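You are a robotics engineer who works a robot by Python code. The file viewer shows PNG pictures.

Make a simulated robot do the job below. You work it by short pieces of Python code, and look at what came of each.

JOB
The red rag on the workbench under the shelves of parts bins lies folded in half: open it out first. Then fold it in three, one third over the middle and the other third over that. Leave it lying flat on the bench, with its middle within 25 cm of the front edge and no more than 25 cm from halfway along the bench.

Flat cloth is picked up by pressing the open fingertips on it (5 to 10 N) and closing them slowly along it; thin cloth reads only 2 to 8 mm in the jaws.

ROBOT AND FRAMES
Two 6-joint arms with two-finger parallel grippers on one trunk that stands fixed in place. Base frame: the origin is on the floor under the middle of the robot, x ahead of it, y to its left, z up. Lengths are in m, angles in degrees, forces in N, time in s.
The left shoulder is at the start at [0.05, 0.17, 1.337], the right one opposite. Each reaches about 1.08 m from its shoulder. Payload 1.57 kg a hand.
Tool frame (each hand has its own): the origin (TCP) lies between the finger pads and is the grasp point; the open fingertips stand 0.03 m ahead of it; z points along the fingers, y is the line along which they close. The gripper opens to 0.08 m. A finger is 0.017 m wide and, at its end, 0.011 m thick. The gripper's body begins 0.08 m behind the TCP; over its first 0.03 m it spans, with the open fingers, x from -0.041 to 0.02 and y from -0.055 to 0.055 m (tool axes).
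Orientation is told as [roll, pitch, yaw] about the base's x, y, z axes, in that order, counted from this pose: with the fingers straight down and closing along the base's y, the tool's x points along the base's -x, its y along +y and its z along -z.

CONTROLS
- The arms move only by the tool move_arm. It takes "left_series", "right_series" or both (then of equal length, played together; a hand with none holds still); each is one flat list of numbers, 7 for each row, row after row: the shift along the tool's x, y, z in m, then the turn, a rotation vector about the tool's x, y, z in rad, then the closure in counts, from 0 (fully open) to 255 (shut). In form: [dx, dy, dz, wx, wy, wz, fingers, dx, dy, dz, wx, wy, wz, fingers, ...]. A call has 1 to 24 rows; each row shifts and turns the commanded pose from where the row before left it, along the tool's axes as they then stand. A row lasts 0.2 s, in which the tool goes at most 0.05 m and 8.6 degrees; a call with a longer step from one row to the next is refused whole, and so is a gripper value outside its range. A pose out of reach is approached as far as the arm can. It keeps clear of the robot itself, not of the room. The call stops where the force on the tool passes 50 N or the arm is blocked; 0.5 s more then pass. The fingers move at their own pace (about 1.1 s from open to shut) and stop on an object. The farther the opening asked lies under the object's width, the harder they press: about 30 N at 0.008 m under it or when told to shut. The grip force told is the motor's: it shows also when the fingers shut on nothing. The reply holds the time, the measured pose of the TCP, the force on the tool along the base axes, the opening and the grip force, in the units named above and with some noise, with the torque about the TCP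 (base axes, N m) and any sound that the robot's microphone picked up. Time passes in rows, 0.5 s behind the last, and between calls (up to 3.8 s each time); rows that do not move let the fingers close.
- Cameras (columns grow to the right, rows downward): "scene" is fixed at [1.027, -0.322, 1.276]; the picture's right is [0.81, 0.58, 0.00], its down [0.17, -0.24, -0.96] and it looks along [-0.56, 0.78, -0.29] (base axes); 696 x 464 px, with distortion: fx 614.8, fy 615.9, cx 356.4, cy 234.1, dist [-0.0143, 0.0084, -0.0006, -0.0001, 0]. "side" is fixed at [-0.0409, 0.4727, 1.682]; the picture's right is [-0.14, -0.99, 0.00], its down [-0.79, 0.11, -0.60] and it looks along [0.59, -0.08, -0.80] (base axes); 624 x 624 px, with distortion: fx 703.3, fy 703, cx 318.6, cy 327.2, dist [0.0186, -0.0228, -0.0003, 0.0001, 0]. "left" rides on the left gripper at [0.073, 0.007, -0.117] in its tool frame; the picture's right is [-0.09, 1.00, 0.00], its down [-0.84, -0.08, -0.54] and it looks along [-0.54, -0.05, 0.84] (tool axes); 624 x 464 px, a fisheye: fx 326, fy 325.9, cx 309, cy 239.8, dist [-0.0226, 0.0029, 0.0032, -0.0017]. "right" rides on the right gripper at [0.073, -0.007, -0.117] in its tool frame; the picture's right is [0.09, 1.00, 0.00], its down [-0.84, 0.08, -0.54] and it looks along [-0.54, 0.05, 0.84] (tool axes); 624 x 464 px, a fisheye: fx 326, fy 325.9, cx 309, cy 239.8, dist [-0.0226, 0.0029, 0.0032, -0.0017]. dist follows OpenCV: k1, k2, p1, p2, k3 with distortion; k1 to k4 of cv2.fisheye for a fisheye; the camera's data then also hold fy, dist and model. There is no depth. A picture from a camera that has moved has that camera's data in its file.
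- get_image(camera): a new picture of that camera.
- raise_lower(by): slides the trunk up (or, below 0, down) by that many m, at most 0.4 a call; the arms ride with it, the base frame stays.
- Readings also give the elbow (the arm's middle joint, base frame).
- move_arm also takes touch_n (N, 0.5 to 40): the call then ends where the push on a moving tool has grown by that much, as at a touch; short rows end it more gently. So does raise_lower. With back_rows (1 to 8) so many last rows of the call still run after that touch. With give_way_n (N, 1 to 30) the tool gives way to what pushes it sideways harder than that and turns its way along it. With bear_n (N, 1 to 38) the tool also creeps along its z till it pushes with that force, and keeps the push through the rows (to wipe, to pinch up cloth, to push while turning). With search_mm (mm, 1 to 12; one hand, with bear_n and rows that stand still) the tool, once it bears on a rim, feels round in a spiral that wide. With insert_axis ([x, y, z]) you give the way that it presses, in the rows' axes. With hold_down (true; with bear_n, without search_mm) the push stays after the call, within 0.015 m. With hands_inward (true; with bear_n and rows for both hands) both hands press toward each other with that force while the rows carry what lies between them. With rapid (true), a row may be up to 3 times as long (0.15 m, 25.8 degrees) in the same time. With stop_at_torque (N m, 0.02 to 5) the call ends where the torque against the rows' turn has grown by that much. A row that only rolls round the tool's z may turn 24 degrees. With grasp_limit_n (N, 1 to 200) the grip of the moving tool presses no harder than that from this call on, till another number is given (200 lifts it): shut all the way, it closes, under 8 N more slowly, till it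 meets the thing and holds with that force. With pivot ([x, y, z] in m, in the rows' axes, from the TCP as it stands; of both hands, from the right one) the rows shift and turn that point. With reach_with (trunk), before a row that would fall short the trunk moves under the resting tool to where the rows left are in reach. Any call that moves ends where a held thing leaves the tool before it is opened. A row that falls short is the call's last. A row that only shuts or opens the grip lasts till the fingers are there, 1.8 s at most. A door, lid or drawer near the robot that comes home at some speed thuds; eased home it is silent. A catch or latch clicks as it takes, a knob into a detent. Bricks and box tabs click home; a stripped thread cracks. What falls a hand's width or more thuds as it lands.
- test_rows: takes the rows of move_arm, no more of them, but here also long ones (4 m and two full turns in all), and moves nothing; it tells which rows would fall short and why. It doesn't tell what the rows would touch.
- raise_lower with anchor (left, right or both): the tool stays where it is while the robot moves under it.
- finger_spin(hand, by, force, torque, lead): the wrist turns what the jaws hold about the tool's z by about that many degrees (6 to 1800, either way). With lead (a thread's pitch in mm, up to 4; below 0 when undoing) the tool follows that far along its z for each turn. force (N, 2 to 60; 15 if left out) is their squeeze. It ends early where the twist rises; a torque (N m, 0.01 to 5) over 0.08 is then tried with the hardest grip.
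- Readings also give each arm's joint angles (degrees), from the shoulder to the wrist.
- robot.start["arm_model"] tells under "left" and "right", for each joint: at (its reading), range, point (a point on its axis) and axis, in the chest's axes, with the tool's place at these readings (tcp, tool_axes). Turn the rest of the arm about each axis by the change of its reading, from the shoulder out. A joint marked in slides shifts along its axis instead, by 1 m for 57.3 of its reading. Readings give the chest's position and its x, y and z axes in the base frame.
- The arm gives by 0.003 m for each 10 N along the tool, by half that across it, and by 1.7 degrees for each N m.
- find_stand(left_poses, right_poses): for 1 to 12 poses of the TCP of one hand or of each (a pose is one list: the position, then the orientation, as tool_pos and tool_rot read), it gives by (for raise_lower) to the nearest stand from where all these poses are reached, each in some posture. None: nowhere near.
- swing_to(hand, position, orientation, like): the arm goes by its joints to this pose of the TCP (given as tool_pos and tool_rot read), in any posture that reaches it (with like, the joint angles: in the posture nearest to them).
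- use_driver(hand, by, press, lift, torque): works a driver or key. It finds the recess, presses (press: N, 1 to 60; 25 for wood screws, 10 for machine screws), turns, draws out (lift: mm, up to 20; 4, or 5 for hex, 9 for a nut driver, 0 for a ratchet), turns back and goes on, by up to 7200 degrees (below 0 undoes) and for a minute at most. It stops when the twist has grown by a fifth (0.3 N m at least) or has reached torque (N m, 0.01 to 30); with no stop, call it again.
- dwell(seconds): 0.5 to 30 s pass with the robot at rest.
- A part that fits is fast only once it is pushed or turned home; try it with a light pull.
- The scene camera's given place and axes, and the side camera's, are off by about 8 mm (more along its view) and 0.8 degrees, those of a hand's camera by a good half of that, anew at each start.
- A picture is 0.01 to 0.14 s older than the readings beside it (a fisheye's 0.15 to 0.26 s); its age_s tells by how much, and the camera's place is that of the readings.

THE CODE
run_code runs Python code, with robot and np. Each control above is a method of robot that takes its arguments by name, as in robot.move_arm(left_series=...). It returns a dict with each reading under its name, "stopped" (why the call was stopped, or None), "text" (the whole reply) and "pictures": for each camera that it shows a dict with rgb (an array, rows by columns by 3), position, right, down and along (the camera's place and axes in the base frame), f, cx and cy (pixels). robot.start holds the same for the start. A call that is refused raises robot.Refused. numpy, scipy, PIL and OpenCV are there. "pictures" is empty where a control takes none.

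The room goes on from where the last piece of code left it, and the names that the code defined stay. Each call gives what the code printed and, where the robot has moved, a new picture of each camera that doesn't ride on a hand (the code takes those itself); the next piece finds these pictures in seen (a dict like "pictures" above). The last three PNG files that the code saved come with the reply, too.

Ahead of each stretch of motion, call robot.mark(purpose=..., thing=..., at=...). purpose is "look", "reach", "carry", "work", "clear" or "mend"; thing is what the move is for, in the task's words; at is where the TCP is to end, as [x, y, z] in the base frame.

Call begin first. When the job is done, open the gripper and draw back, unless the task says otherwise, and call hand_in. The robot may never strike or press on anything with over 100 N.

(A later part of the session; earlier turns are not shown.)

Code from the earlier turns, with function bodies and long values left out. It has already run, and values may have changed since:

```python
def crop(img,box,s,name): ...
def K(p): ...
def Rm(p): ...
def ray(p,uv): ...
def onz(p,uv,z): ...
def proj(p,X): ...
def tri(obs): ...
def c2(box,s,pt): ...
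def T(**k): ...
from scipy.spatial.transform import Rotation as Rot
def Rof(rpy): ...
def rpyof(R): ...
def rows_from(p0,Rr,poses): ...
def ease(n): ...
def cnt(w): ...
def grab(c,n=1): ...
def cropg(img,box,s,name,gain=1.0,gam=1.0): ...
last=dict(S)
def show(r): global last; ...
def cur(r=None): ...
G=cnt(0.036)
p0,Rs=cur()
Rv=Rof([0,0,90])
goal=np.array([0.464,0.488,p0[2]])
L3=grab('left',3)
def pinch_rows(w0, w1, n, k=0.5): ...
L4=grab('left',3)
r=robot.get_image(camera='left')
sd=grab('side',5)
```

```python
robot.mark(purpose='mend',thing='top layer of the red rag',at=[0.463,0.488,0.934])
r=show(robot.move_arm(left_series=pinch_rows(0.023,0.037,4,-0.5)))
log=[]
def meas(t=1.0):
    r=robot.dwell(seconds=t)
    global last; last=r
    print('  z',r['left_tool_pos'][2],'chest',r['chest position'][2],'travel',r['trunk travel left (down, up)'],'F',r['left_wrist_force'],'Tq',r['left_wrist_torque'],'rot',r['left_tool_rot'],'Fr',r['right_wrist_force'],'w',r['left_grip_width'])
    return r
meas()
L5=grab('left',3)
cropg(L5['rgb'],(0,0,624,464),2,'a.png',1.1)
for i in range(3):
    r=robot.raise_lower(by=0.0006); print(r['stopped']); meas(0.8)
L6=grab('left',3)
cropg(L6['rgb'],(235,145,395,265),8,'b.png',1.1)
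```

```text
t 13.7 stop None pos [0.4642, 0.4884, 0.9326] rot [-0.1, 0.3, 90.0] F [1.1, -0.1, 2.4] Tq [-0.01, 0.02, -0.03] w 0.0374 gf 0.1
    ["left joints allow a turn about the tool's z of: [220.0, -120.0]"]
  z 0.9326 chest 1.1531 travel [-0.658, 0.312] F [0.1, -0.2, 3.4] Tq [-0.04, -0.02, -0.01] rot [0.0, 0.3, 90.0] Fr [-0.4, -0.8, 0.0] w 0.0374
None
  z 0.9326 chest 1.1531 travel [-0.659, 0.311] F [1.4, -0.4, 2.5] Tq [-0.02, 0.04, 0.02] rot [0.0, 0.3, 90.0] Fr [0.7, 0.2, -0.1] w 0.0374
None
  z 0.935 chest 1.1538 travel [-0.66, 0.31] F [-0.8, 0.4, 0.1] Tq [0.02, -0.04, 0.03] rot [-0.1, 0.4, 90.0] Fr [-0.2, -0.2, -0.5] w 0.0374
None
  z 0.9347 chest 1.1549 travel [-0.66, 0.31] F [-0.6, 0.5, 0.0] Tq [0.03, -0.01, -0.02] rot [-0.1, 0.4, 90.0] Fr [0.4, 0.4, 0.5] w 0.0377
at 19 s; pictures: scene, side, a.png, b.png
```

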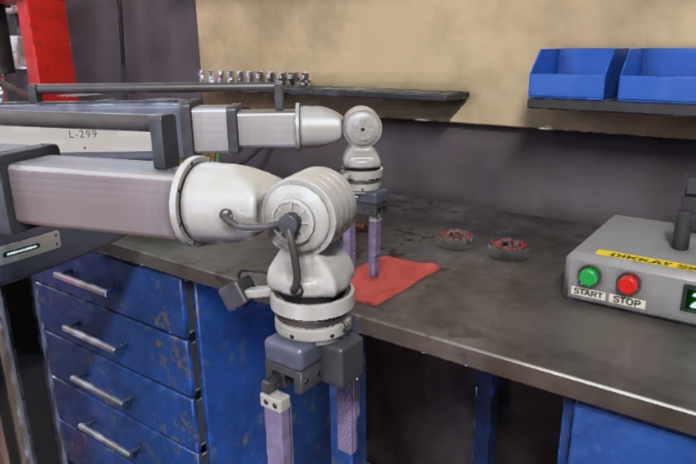

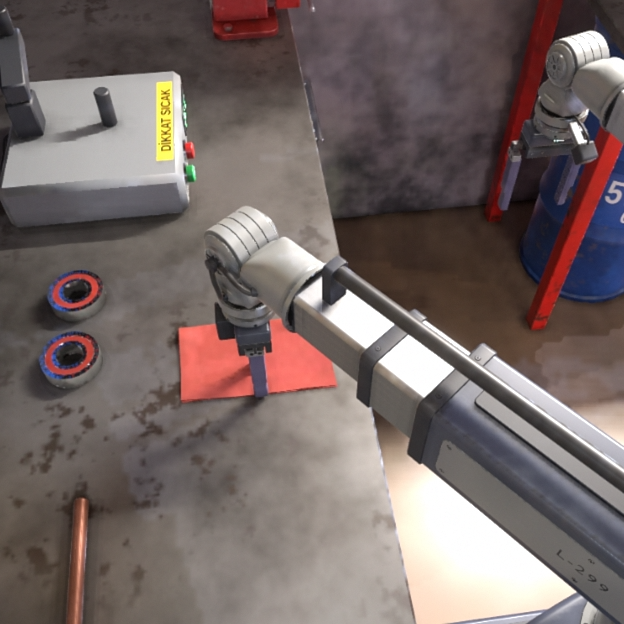

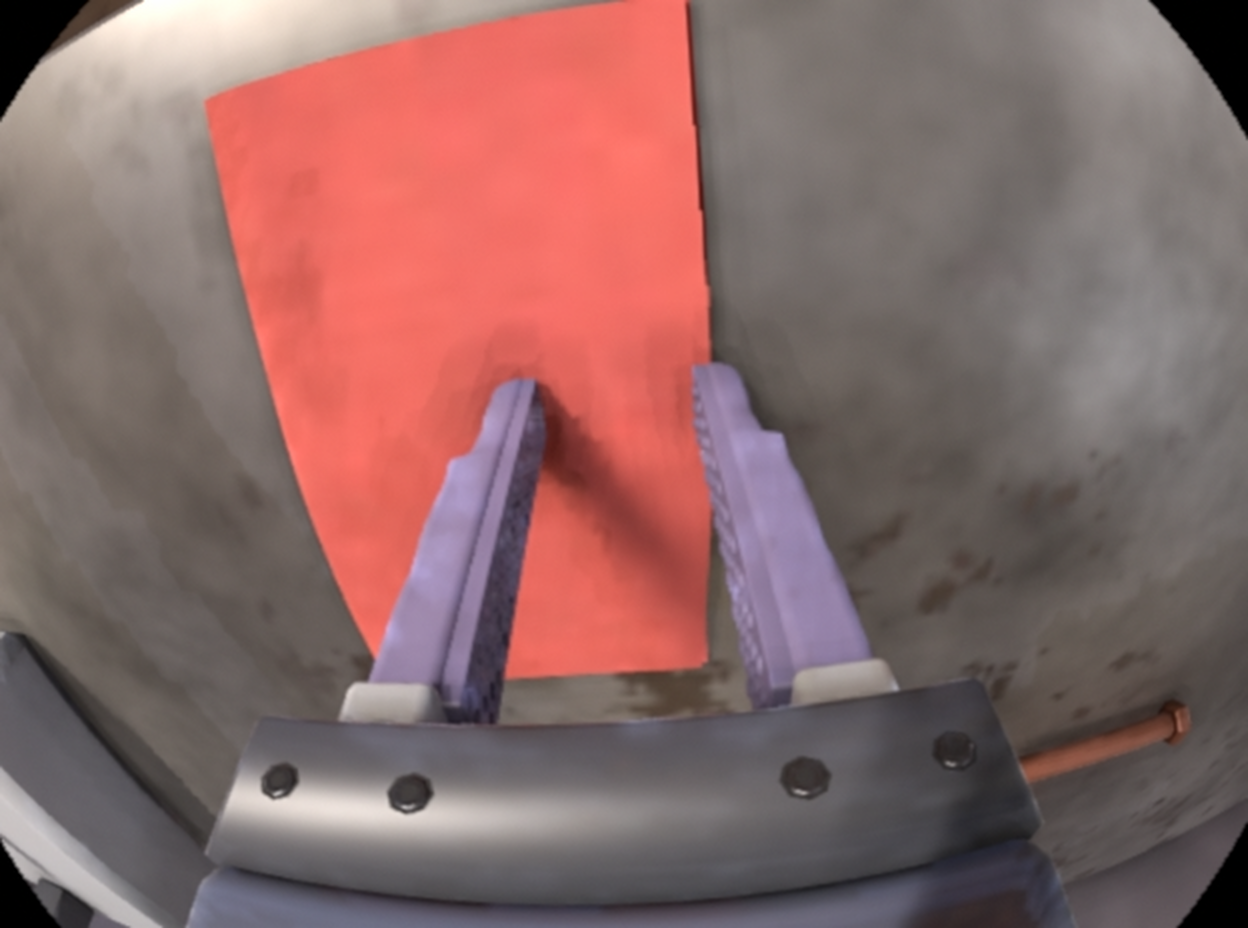

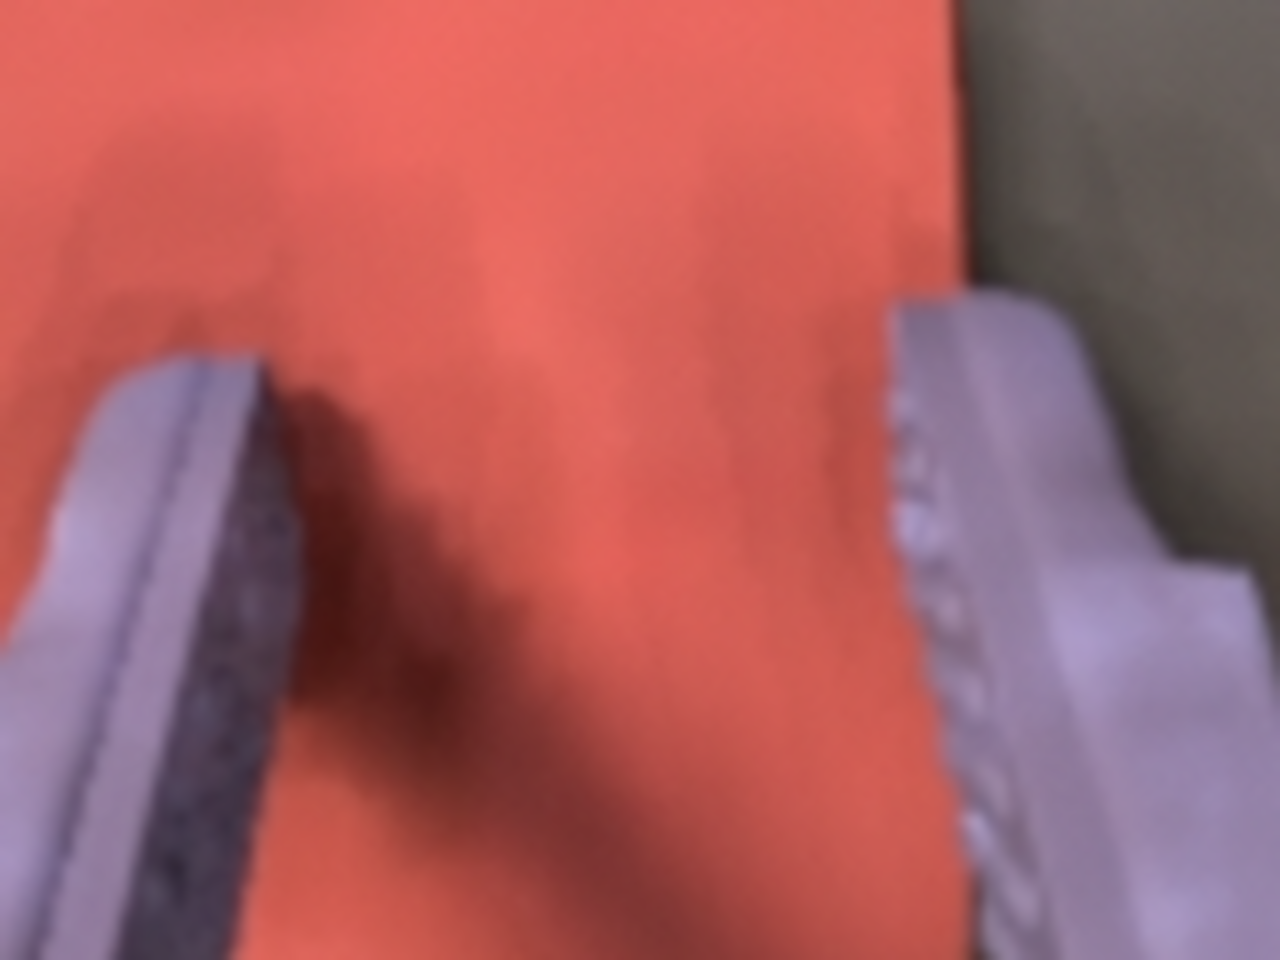

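```python
def Rp(pitch,yaw=90,roll=0): return Rot.from_euler('y',pitch,degrees=True).as_matrix()@Rot.from_euler('x',roll,degrees=True).as_matrix()@Rof([0,0,yaw])
# pose of the TCP such that the tool point 'loc' lies at (x,y); height follows from the wrist's height zw
def pose_for(x,y,R,loc,zw):
    loc=np.array(loc,float); p=np.array([x,y,0.])-R@loc; p[2]=zw+0.22*R[2,2]; return p
def go(poses,start=None,**k):
    p,R=start if start is not None else cur()
    rows=rows_from(p,R,poses); out=None
    for i in range(0,len(rows),24*7):
        out=show(robot.move_arm(left_series=rows[i:i+24*7],**k))
        if out['stopped'] or 'out of reach' in out['text']: print('!!! SHORT'); break
    return out
robot.mark(purpose='reach',thing='edge of the top layer of the red rag',at=[0.457,0.488,0.933])
p0=np.array([0.4642,0.4884,0.9347]);Rs=Rp(0.35)
zw=p0[2]+0.22
xin=(p0+Rs@np.array([0,-0.0187,0.03]))[0];print('inner face x',xin)
poses=[]
for s in (1/3,2/3,1):
    w=0.037+0.013*s;R=Rp(0.35+(-1.65-0.35)*s)
    poses.append((pose_for(xin,0.4884,R,[0,-w/2,0.03],zw),R,cnt(w)))
r=go(poses,(p0,Rs));cmd=poses[-1][:2]
r=show(robot.raise_lower(by=-0.0021))
meas(0.6)
L7=grab('left',3)
cropg(L7['rgb'],(235,145,395,265),8,'b.png',1.1)
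```

```text
inner face x 0.48271639266818744
t 20.0 stop None pos [0.4559, 0.4887, 0.9347] rot [-2.1, 0.3, 90.0] F [-0.7, 0.7, -0.3] Tq [0.02, 0.01, 0.05] w 0.0504 gf 0.0
    ["left joints allow a turn about the tool's z of: [220.0, -120.0]"]
t 20.5 stop None pos [0.456, 0.4885, 0.9328] rot [-2.1, 0.3, 90.0] F [-0.5, 0.9, 0.5] Tq [0.0, 0.01, 0.02] w 0.0504 gf 0.1
  z 0.933 chest 1.153 travel [-0.658, 0.312] F [-0.3, -0.1, -0.2] Tq [-0.01, -0.01, 0.02] rot [-2.1, 0.3, 90.0] Fr [0.3, 0.5, 0.3] w 0.0504
at 21 s; pictures: scene, side, b.png
```

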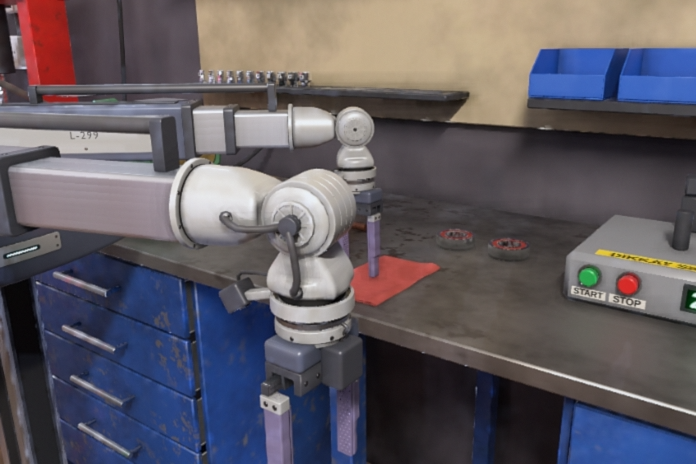

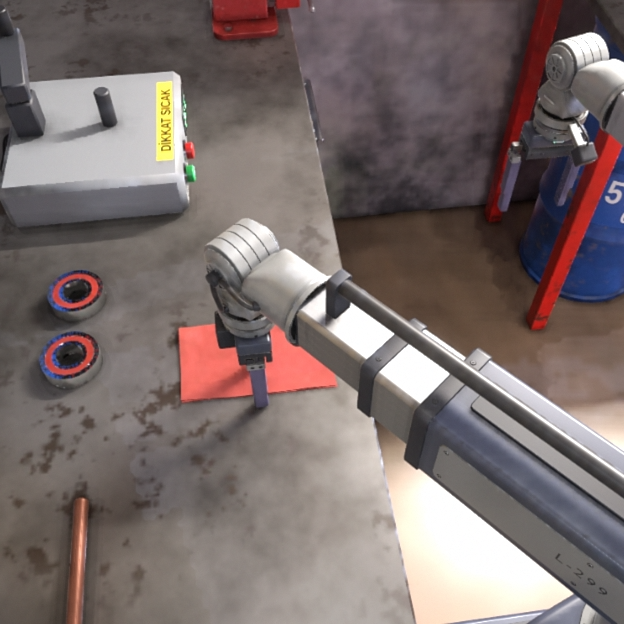

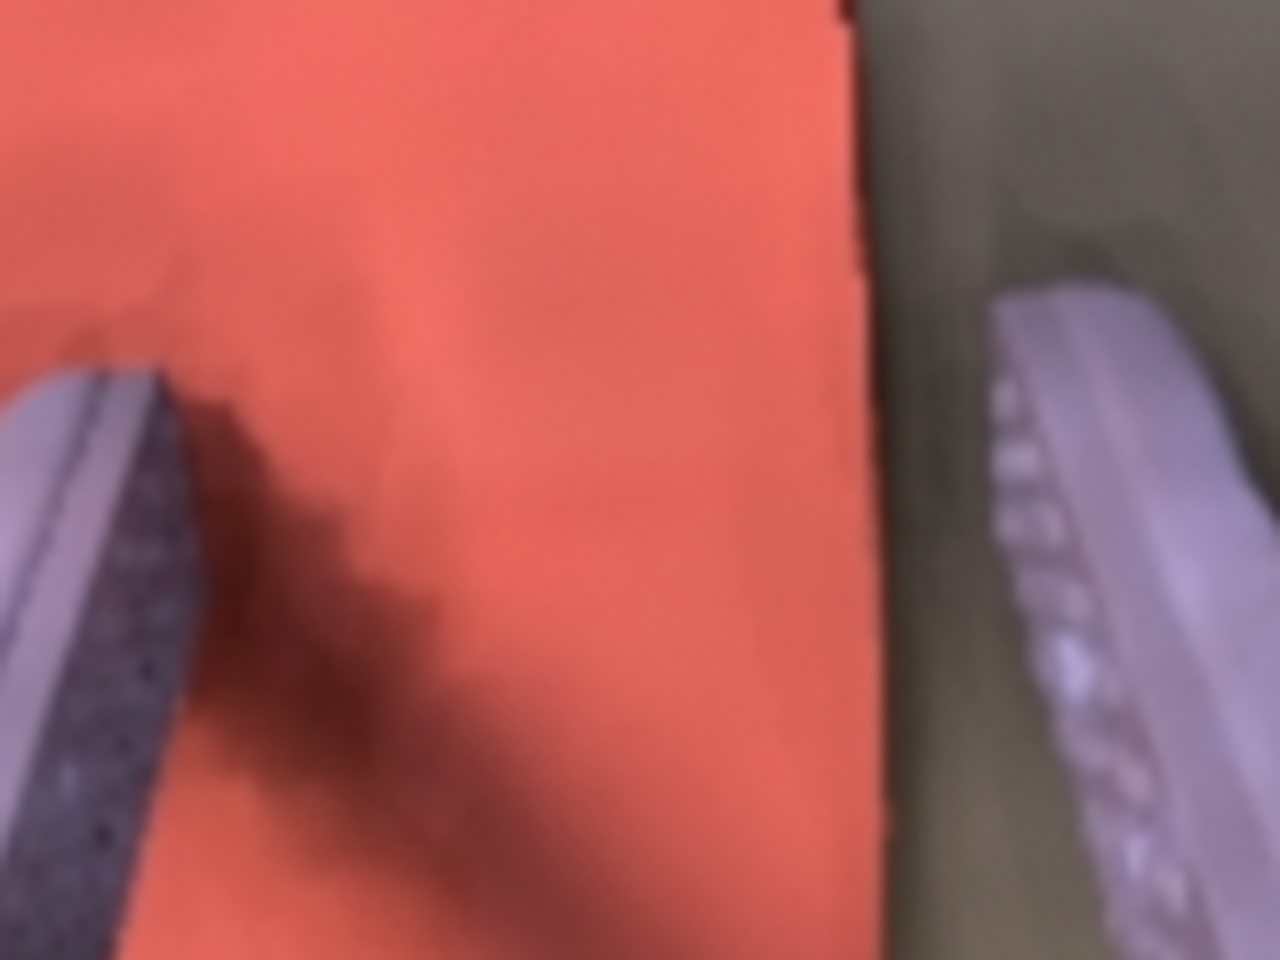

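```python
robot.mark(purpose='work',thing='edge of the top layer of the red rag',at=[0.465,0.488,0.933])
def pinch_rows_t(w0,w1,n,tilt,k=-0.5):
    # level shift of the hand although it is tilted about its x by 'tilt' (deg about base y)
    rows=[];R=Rp(tilt)
    for i in range(1,n+1):
        d=R.T@np.array([-k*(w0-w1)/n,0,0])
        rows+=list(d)+[0,0,0,cnt(w0+(w1-w0)*i/n)]
    return [float(v) for v in rows]
r=show(robot.move_arm(left_series=pinch_rows_t(0.050,0.034,5,-2.1)))
L8=grab('left',3)
cropg(L8['rgb'],(0,0,624,464),2,'a.png',1.1)
cropg(L8['rgb'],(235,145,395,265),8,'b.png',1.1)
sd=grab('side',2);cropg(sd['rgb'],(160,290,360,420),6,'c.png',1.1)
```

```text
t 22.4 stop None pos [0.462, 0.4893, 0.9321] rot [-2.0, 0.4, 89.9] F [-0.2, -0.4, 0.3] Tq [-0.03, -0.02, -0.02] w 0.0335 gf 0.0
    ["left joints allow a turn about the tool's z of: [220.0, -120.0]"]
at 22 s; pictures: scene, side, a.png, b.png, c.png
```

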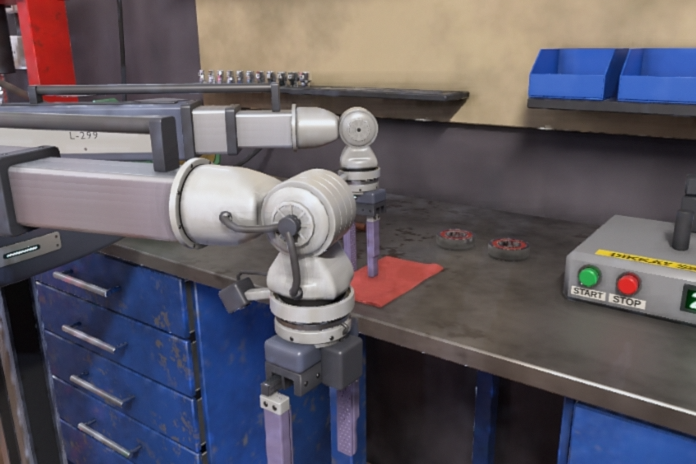

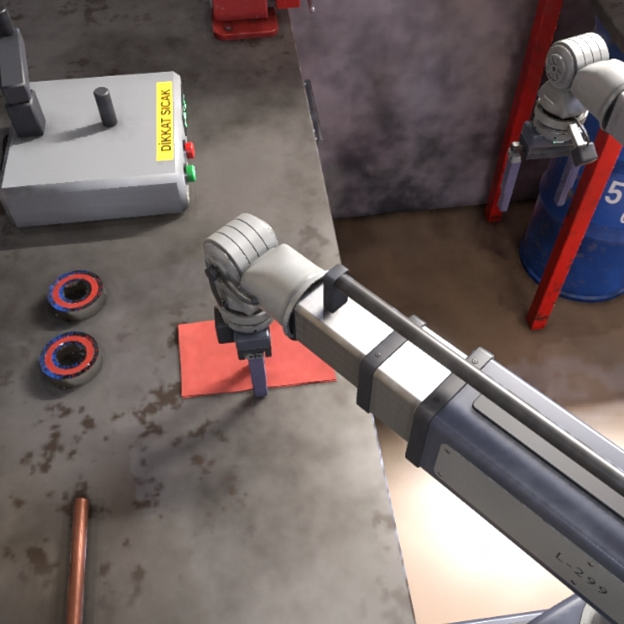

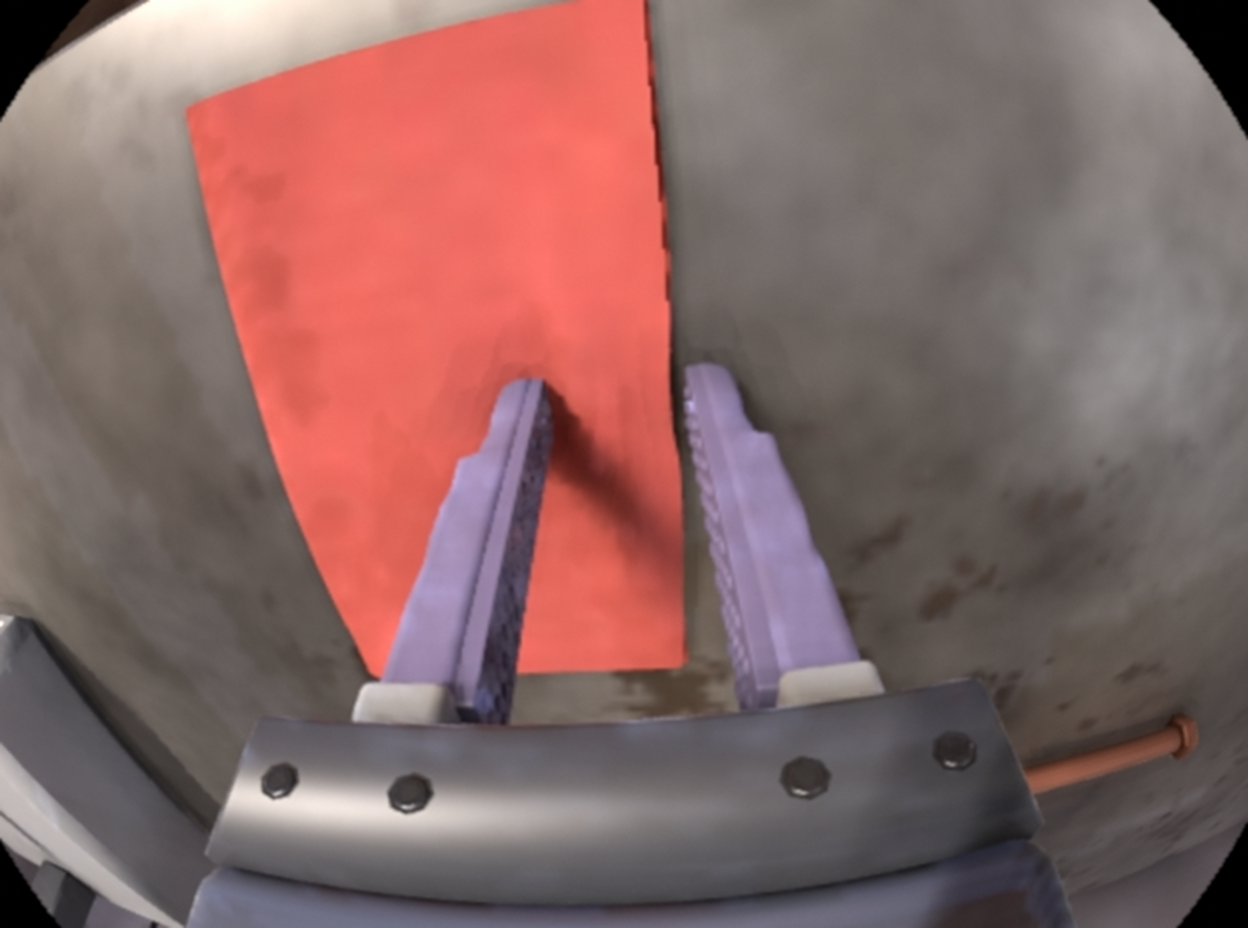

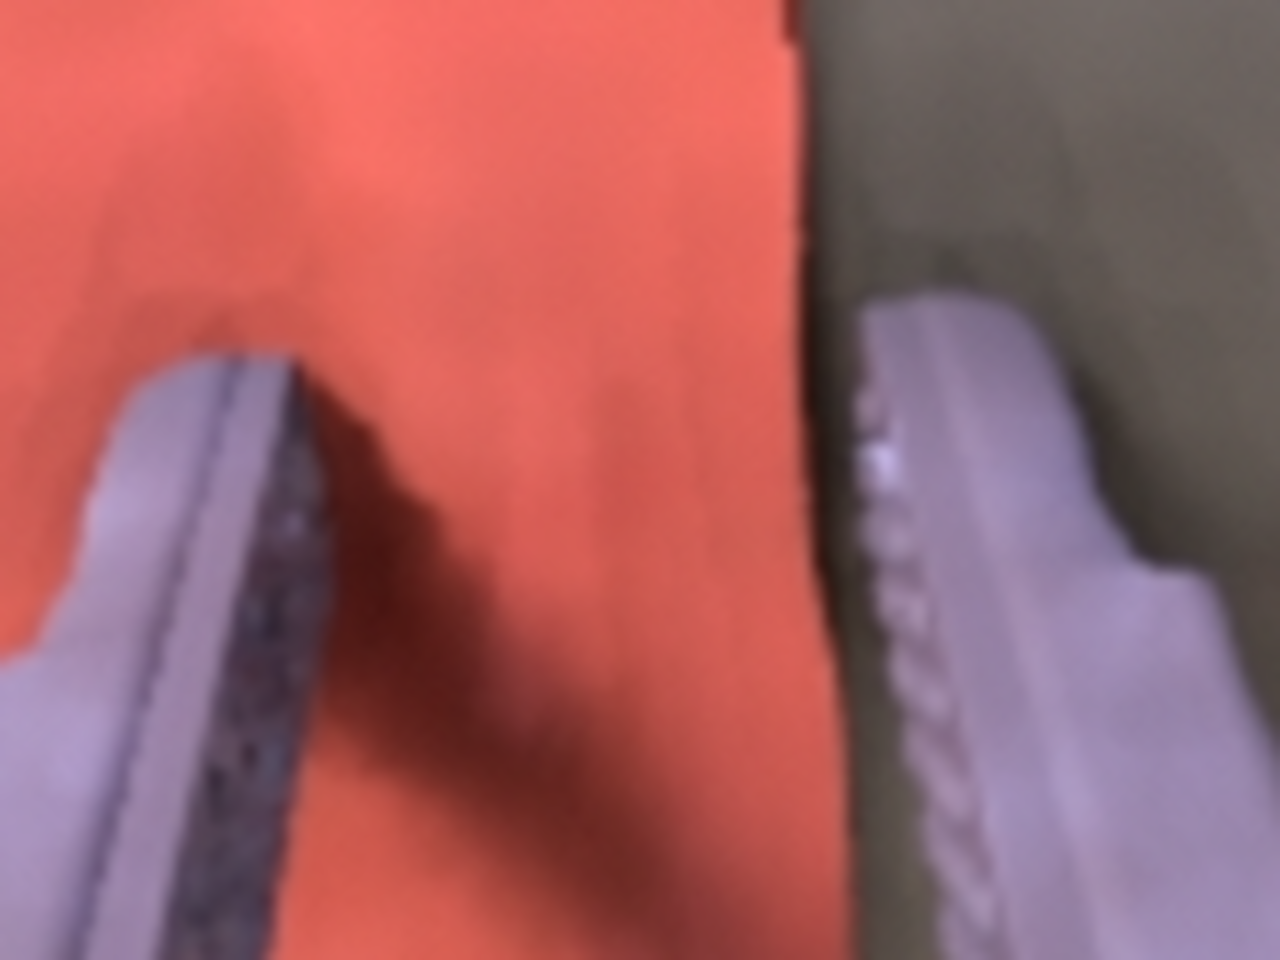

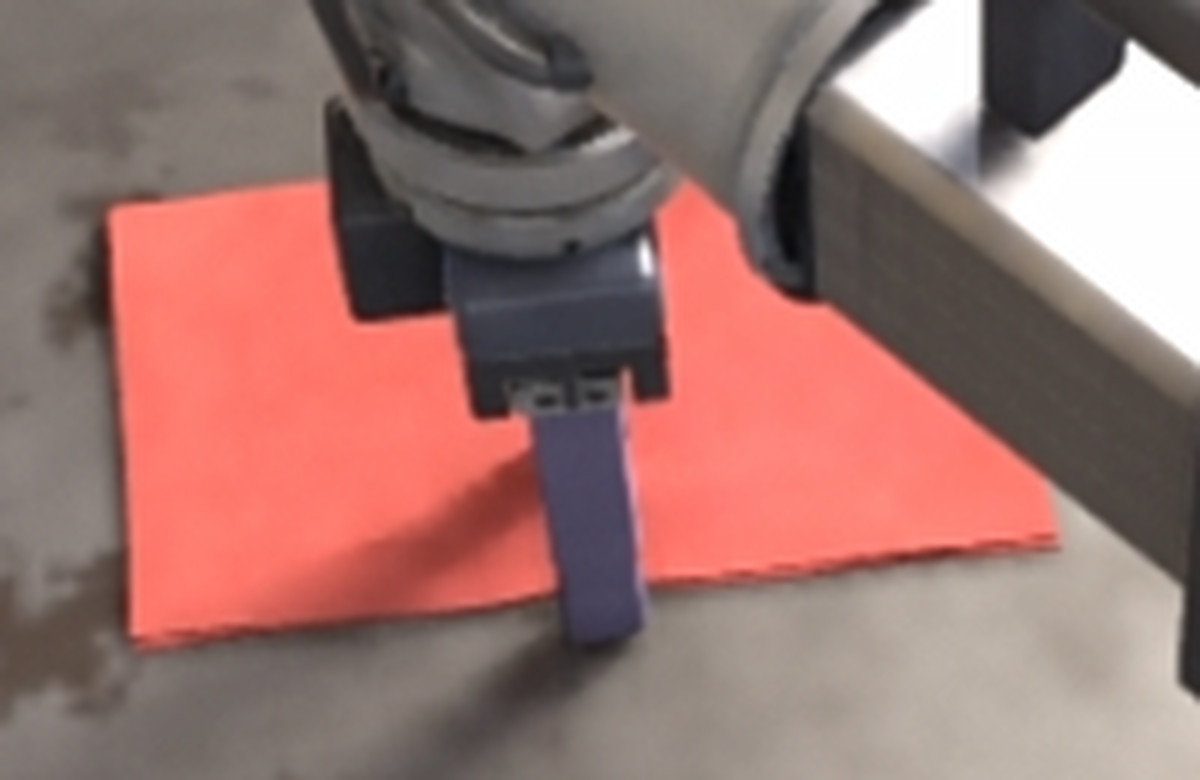

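```python
L8=grab('left',8)
cropg(L8['rgb'],(315,130,365,260),9,'a.png',1.3,0.6)
im=L8['rgb'].astype(int)
for v in (100,140,160,175,190,200,215,230):
    print(v,[tuple(im[v,u]) for u in range(331,345)].__repr__().replace('np.int64',''))
sc=grab('scene',6);cropg(sc['rgb'],(345,240,455,320),11,'b.png',1.5)
```

```text
100 [((132), (55), (48)), ((122), (62), (54)), ((102), (64), (57)), ((85), (66), (61)), ((79), (70), (65)), ((80), (73), (69)), ((83), (76), (72)), ((86), (80), (76)), ((89), (82), (78)), ((92), (84), (80)), ((95), (88), (83)), ((96), (89), (85)), ((97), (90), (86)), ((97), (90), (86))]
140 [((199), (94), (84)), ((166), (74), (65)), ((117), (44), (36)), ((96), (43), (37)), ((90), (57), (52)), ((84), (67), (63)), ((81), (72), (68)), ((82), (75), (71)), ((84), (77), (73)), ((88), (81), (77)), ((92), (84), (80)), ((93), (86), (82)), ((95), (88), (84)), ((96), (89), (85))]
160 [((214), (97), (88)), ((214), (98), (90)), ((205), (97), (91)), ((169), (81), (77)), ((119), (58), (56)), ((78), (46), (44)), ((68), (53), (50)), ((71), (62), (58)), ((77), (69), (65)), ((82), (74), (70)), ((83), (75), (72)), ((83), (75), (72)), ((84), (77), (73)), ((86), (78), (75))]
175 [((203), (90), (81)), ((203), (94), (85)), ((192), (94), (86)), ((154), (76), (70)), ((100), (49), (45)), ((63), (36), (32)), ((54), (40), (37)), ((59), (50), (46)), ((66), (58), (54)), ((71), (63), (58)), ((73), (66), (61)), ((73), (65), (61)), ((71), (64), (60)), ((70), (64), (60))]
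190 [((194), (85), (77)), ((190), (86), (78)), ((174), (83), (76)), ((131), (63), (57)), ((71), (30), (26)), ((38), (18), (15)), ((36), (26), (23)), ((41), (34), (30)), ((50), (43), (38)), ((58), (49), (46)), ((66), (55), (54)), ((78), (63), (69)), ((100), (82), (96)), ((116), (98), (118))]
200 [((189), (83), (75)), ((188), (84), (76)), ((181), (84), (77)), ((154), (72), (66)), ((104), (47), (42)), ((61), (27), (23)), ((38), (20), (17)), ((35), (25), (21)), ((40), (32), (29)), ((47), (38), (37)), ((58), (49), (54)), ((81), (70), (83)), ((107), (94), (116)), ((127), (112), (142))]
215 [((185), (83), (74)), ((185), (82), (74)), ((183), (82), (74)), ((181), (84), (76)), ((165), (82), (74)), ((113), (53), (47)), ((59), (25), (19)), ((39), (21), (16)), ((44), (33), (28)), ((52), (42), (36)), ((56), (45), (41)), ((56), (45), (44)), ((64), (52), (57)), ((83), (68), (80))]
230 [((186), (82), (73)), ((187), (82), (74)), ((187), (83), (75)), ((187), (82), (74)), ((185), (82), (73)), ((186), (82), (75)), ((186), (86), (78)), ((171), (85), (78)), ((124), (63), (57)), ((80), (45), (40)), ((64), (47), (42)), ((62), (52), (48)), ((63), (54), (50)), ((63), (54), (52))]
at 22 s; pictures: a.png, b.png
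```

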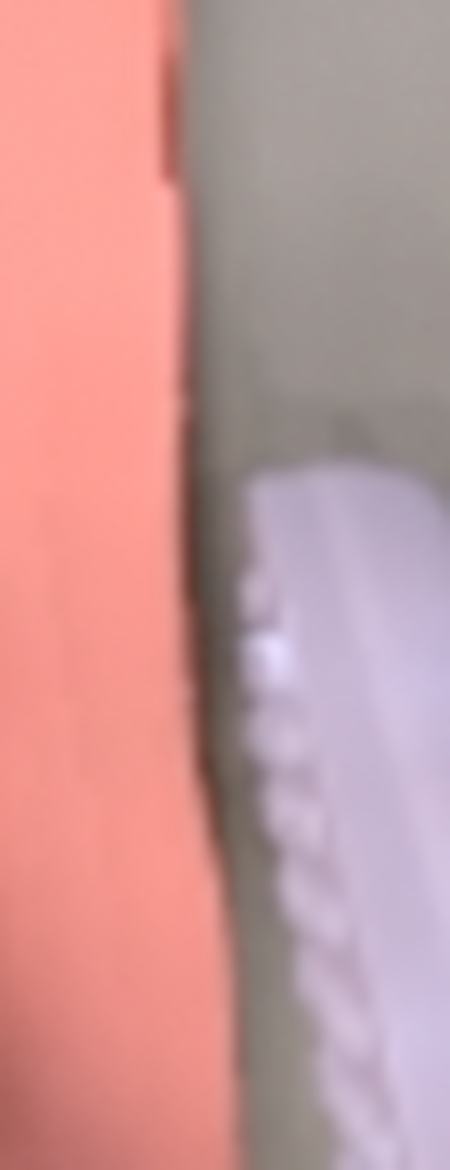

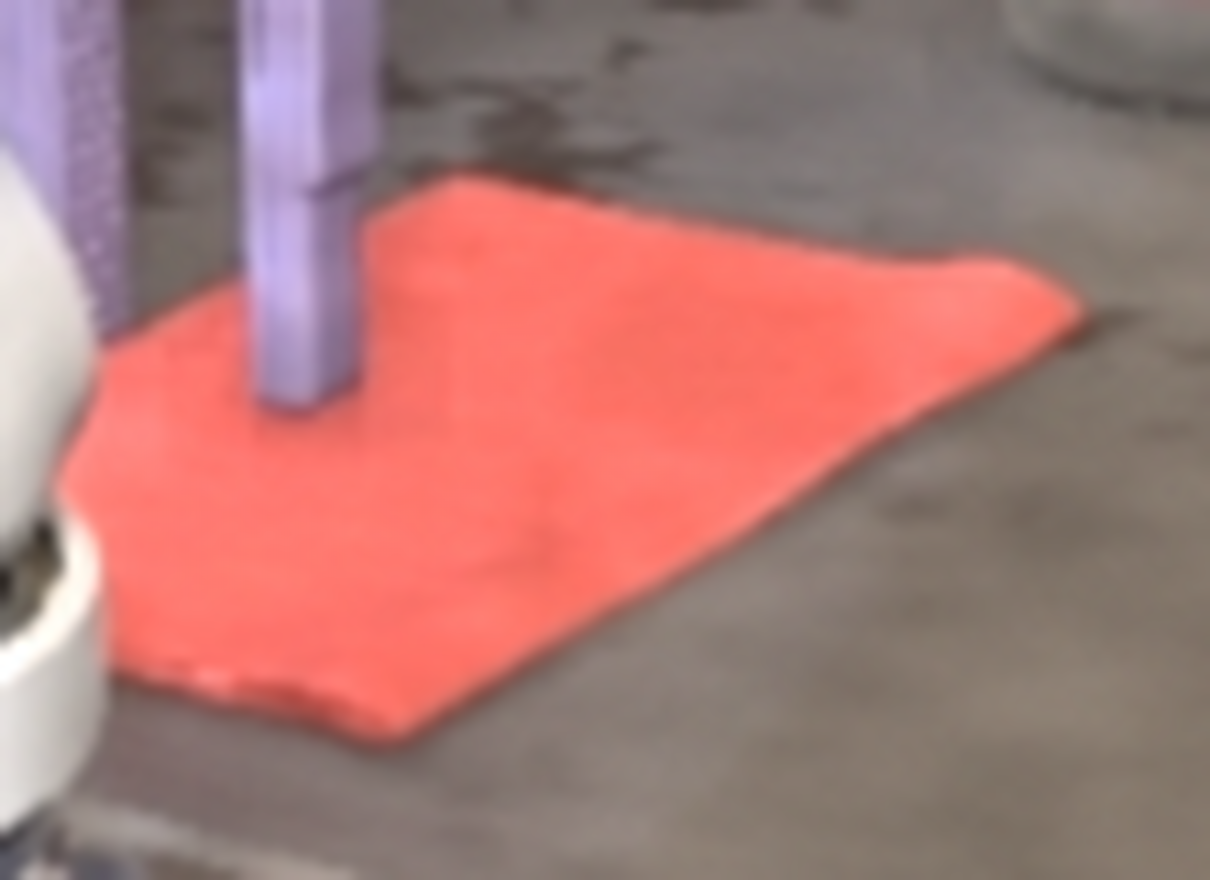

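```python
robot.mark(purpose='mend',thing='edge of the top layer of the red rag',at=[0.467,0.488,0.933])
r=show(robot.raise_lower(by=0.004))
p0=np.array([0.4625,0.489,0.9366]);Rs=Rp(-2.05);zw=p0[2]+0.22
t0=(p0+Rs@np.array([0,-0.017,0.03]))[0]
poses=[]
for s in (1/3,2/3,1):
    w=0.034+0.014*s;R=Rp(-2.05+(1.0+2.05)*s)
    poses.append((pose_for(t0+(0.491-t0)*s,0.489,R,[0,-w/2,0.03],zw),R,cnt(w)))
r=go(poses,(p0,Rs))
r=show(robot.raise_lower(by=-0.007,touch_n=2.5))
meas(0.6)
L9=grab('left',3)
cropg(L9['rgb'],(235,145,395,265),8,'b.png',1.1)
```

```text
t 23.2 stop None pos [0.4622, 0.4898, 0.9366] rot [-2.0, 0.4, 89.9] F [0.7, 0.2, -0.3] Tq [0.02, -0.01, 0.01] w 0.0335 gf 0.0
t 24.3 stop None pos [0.4672, 0.4888, 0.9354] rot [0.8, 0.3, 89.9] F [0.4, 0.2, 0.0] Tq [0.02, -0.01, 0.0] w 0.0478 gf 0.1
    ["left joints allow a turn about the tool's z of: [220.0, -120.0]"]
t 25.5 stop the force on the tool changed by as much as was asked; the commanded pose is now the measured one pos [0.4683, 0.4879, 0.9327] rot [0.3, 0.3, 90.0] F [0.7, 0.5, 4.9] Tq [0.02, -0.23, -0.02] w 0.0477 gf 1.0
    ['stopped: the force on the tool changed by as much as was asked; the commanded pose is now the measured one']
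  z 0.9327 chest 1.1529 travel [-0.658, 0.312] F [0.2, 1.1, 5.6] Tq [-0.01, -0.22, 0.03] rot [0.5, 0.3, 90.0] Fr [-1.1, 0.3, 0.0] w 0.0476
at 26 s; pictures: scene, side, b.png
```

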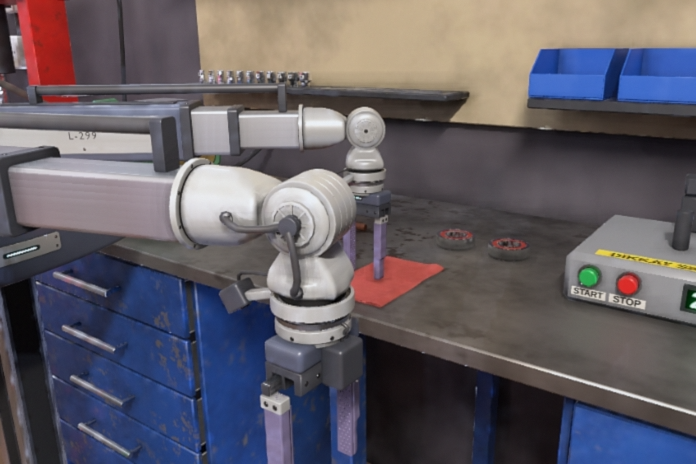

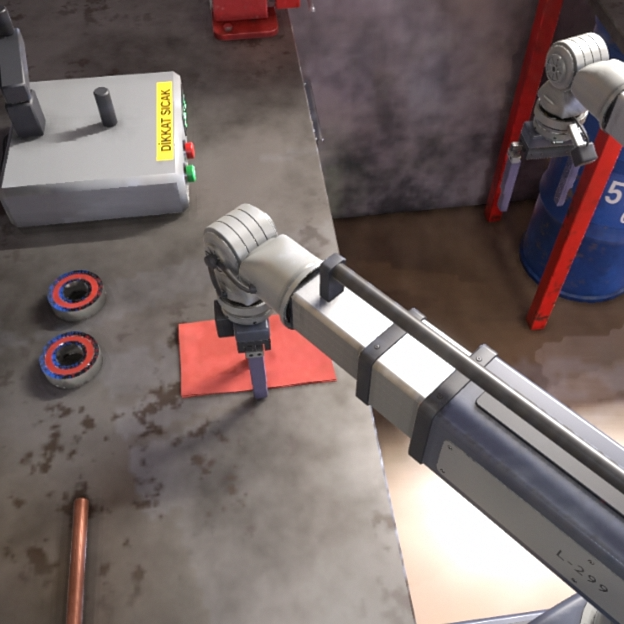

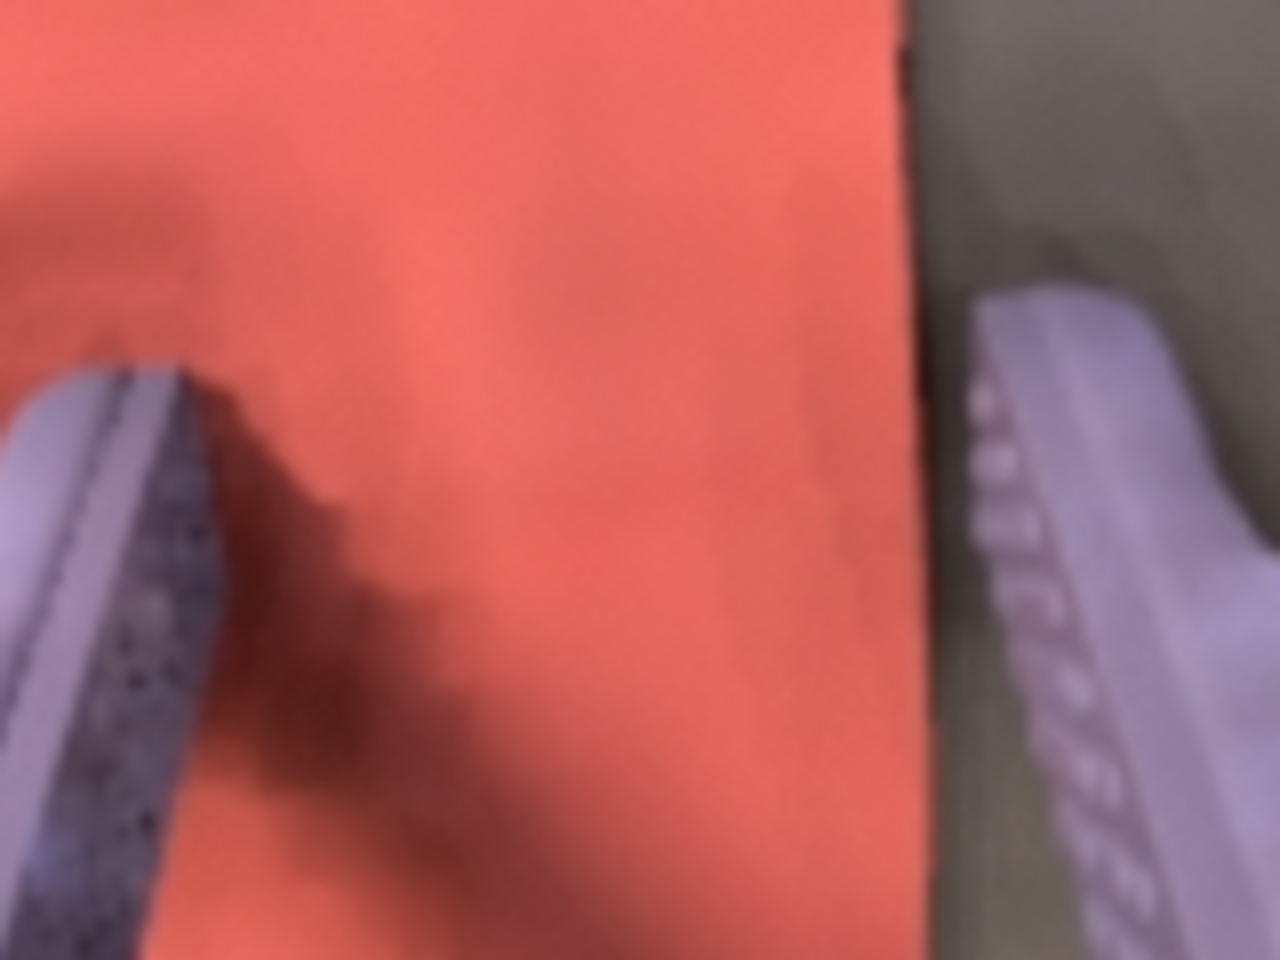

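```python
robot.mark(purpose='work',thing='edge of the top layer of the red rag',at=[0.476,0.488,0.933])
r=show(robot.raise_lower(by=0.0008))
p0=np.array([0.468,0.488,0.933]);Rs=Rp(0.6);zw=p0[2]+0.22
t0=(p0+Rs@np.array([0,-0.024,0.03]))[0]
poses=[]
for i in range(1,6):
    w=0.048-0.0032*i;R=Rp(0.6+0.8*min(1,i/2))
    poses.append((pose_for(t0,0.488,R,[0,-w/2,0.03],zw),R,cnt(w)))
r=go(poses,(p0,Rs))
def look(tag=None):
    L=grab('left',3)
    cropg(L['rgb'],(0,0,624,464),2,'a.png',1.1)
    cropg(L['rgb'],(235,145,395,265),8,'b.png',1.1)
    sd=grab('side',2);cropg(sd['rgb'],(160,290,360,420),6,'c.png',1.1)
    return L
L10=look()
```

```text
t 26.6 stop None pos [0.4672, 0.4889, 0.9325] rot [0.6, 0.3, 90.0] F [-0.9, -0.2, 1.7] Tq [0.01, -0.01, 0.02] w 0.0479 gf 0.1
t 27.9 stop None pos [0.4759, 0.4882, 0.9323] rot [1.7, 0.3, 90.0] F [0.2, -0.2, 1.6] Tq [-0.01, 0.0, -0.03] w 0.0314 gf 0.1
    ["left joints allow a turn about the tool's z of: [220.0, -110.0]"]
at 28 s; pictures: scene, side, a.png, b.png, c.png
```

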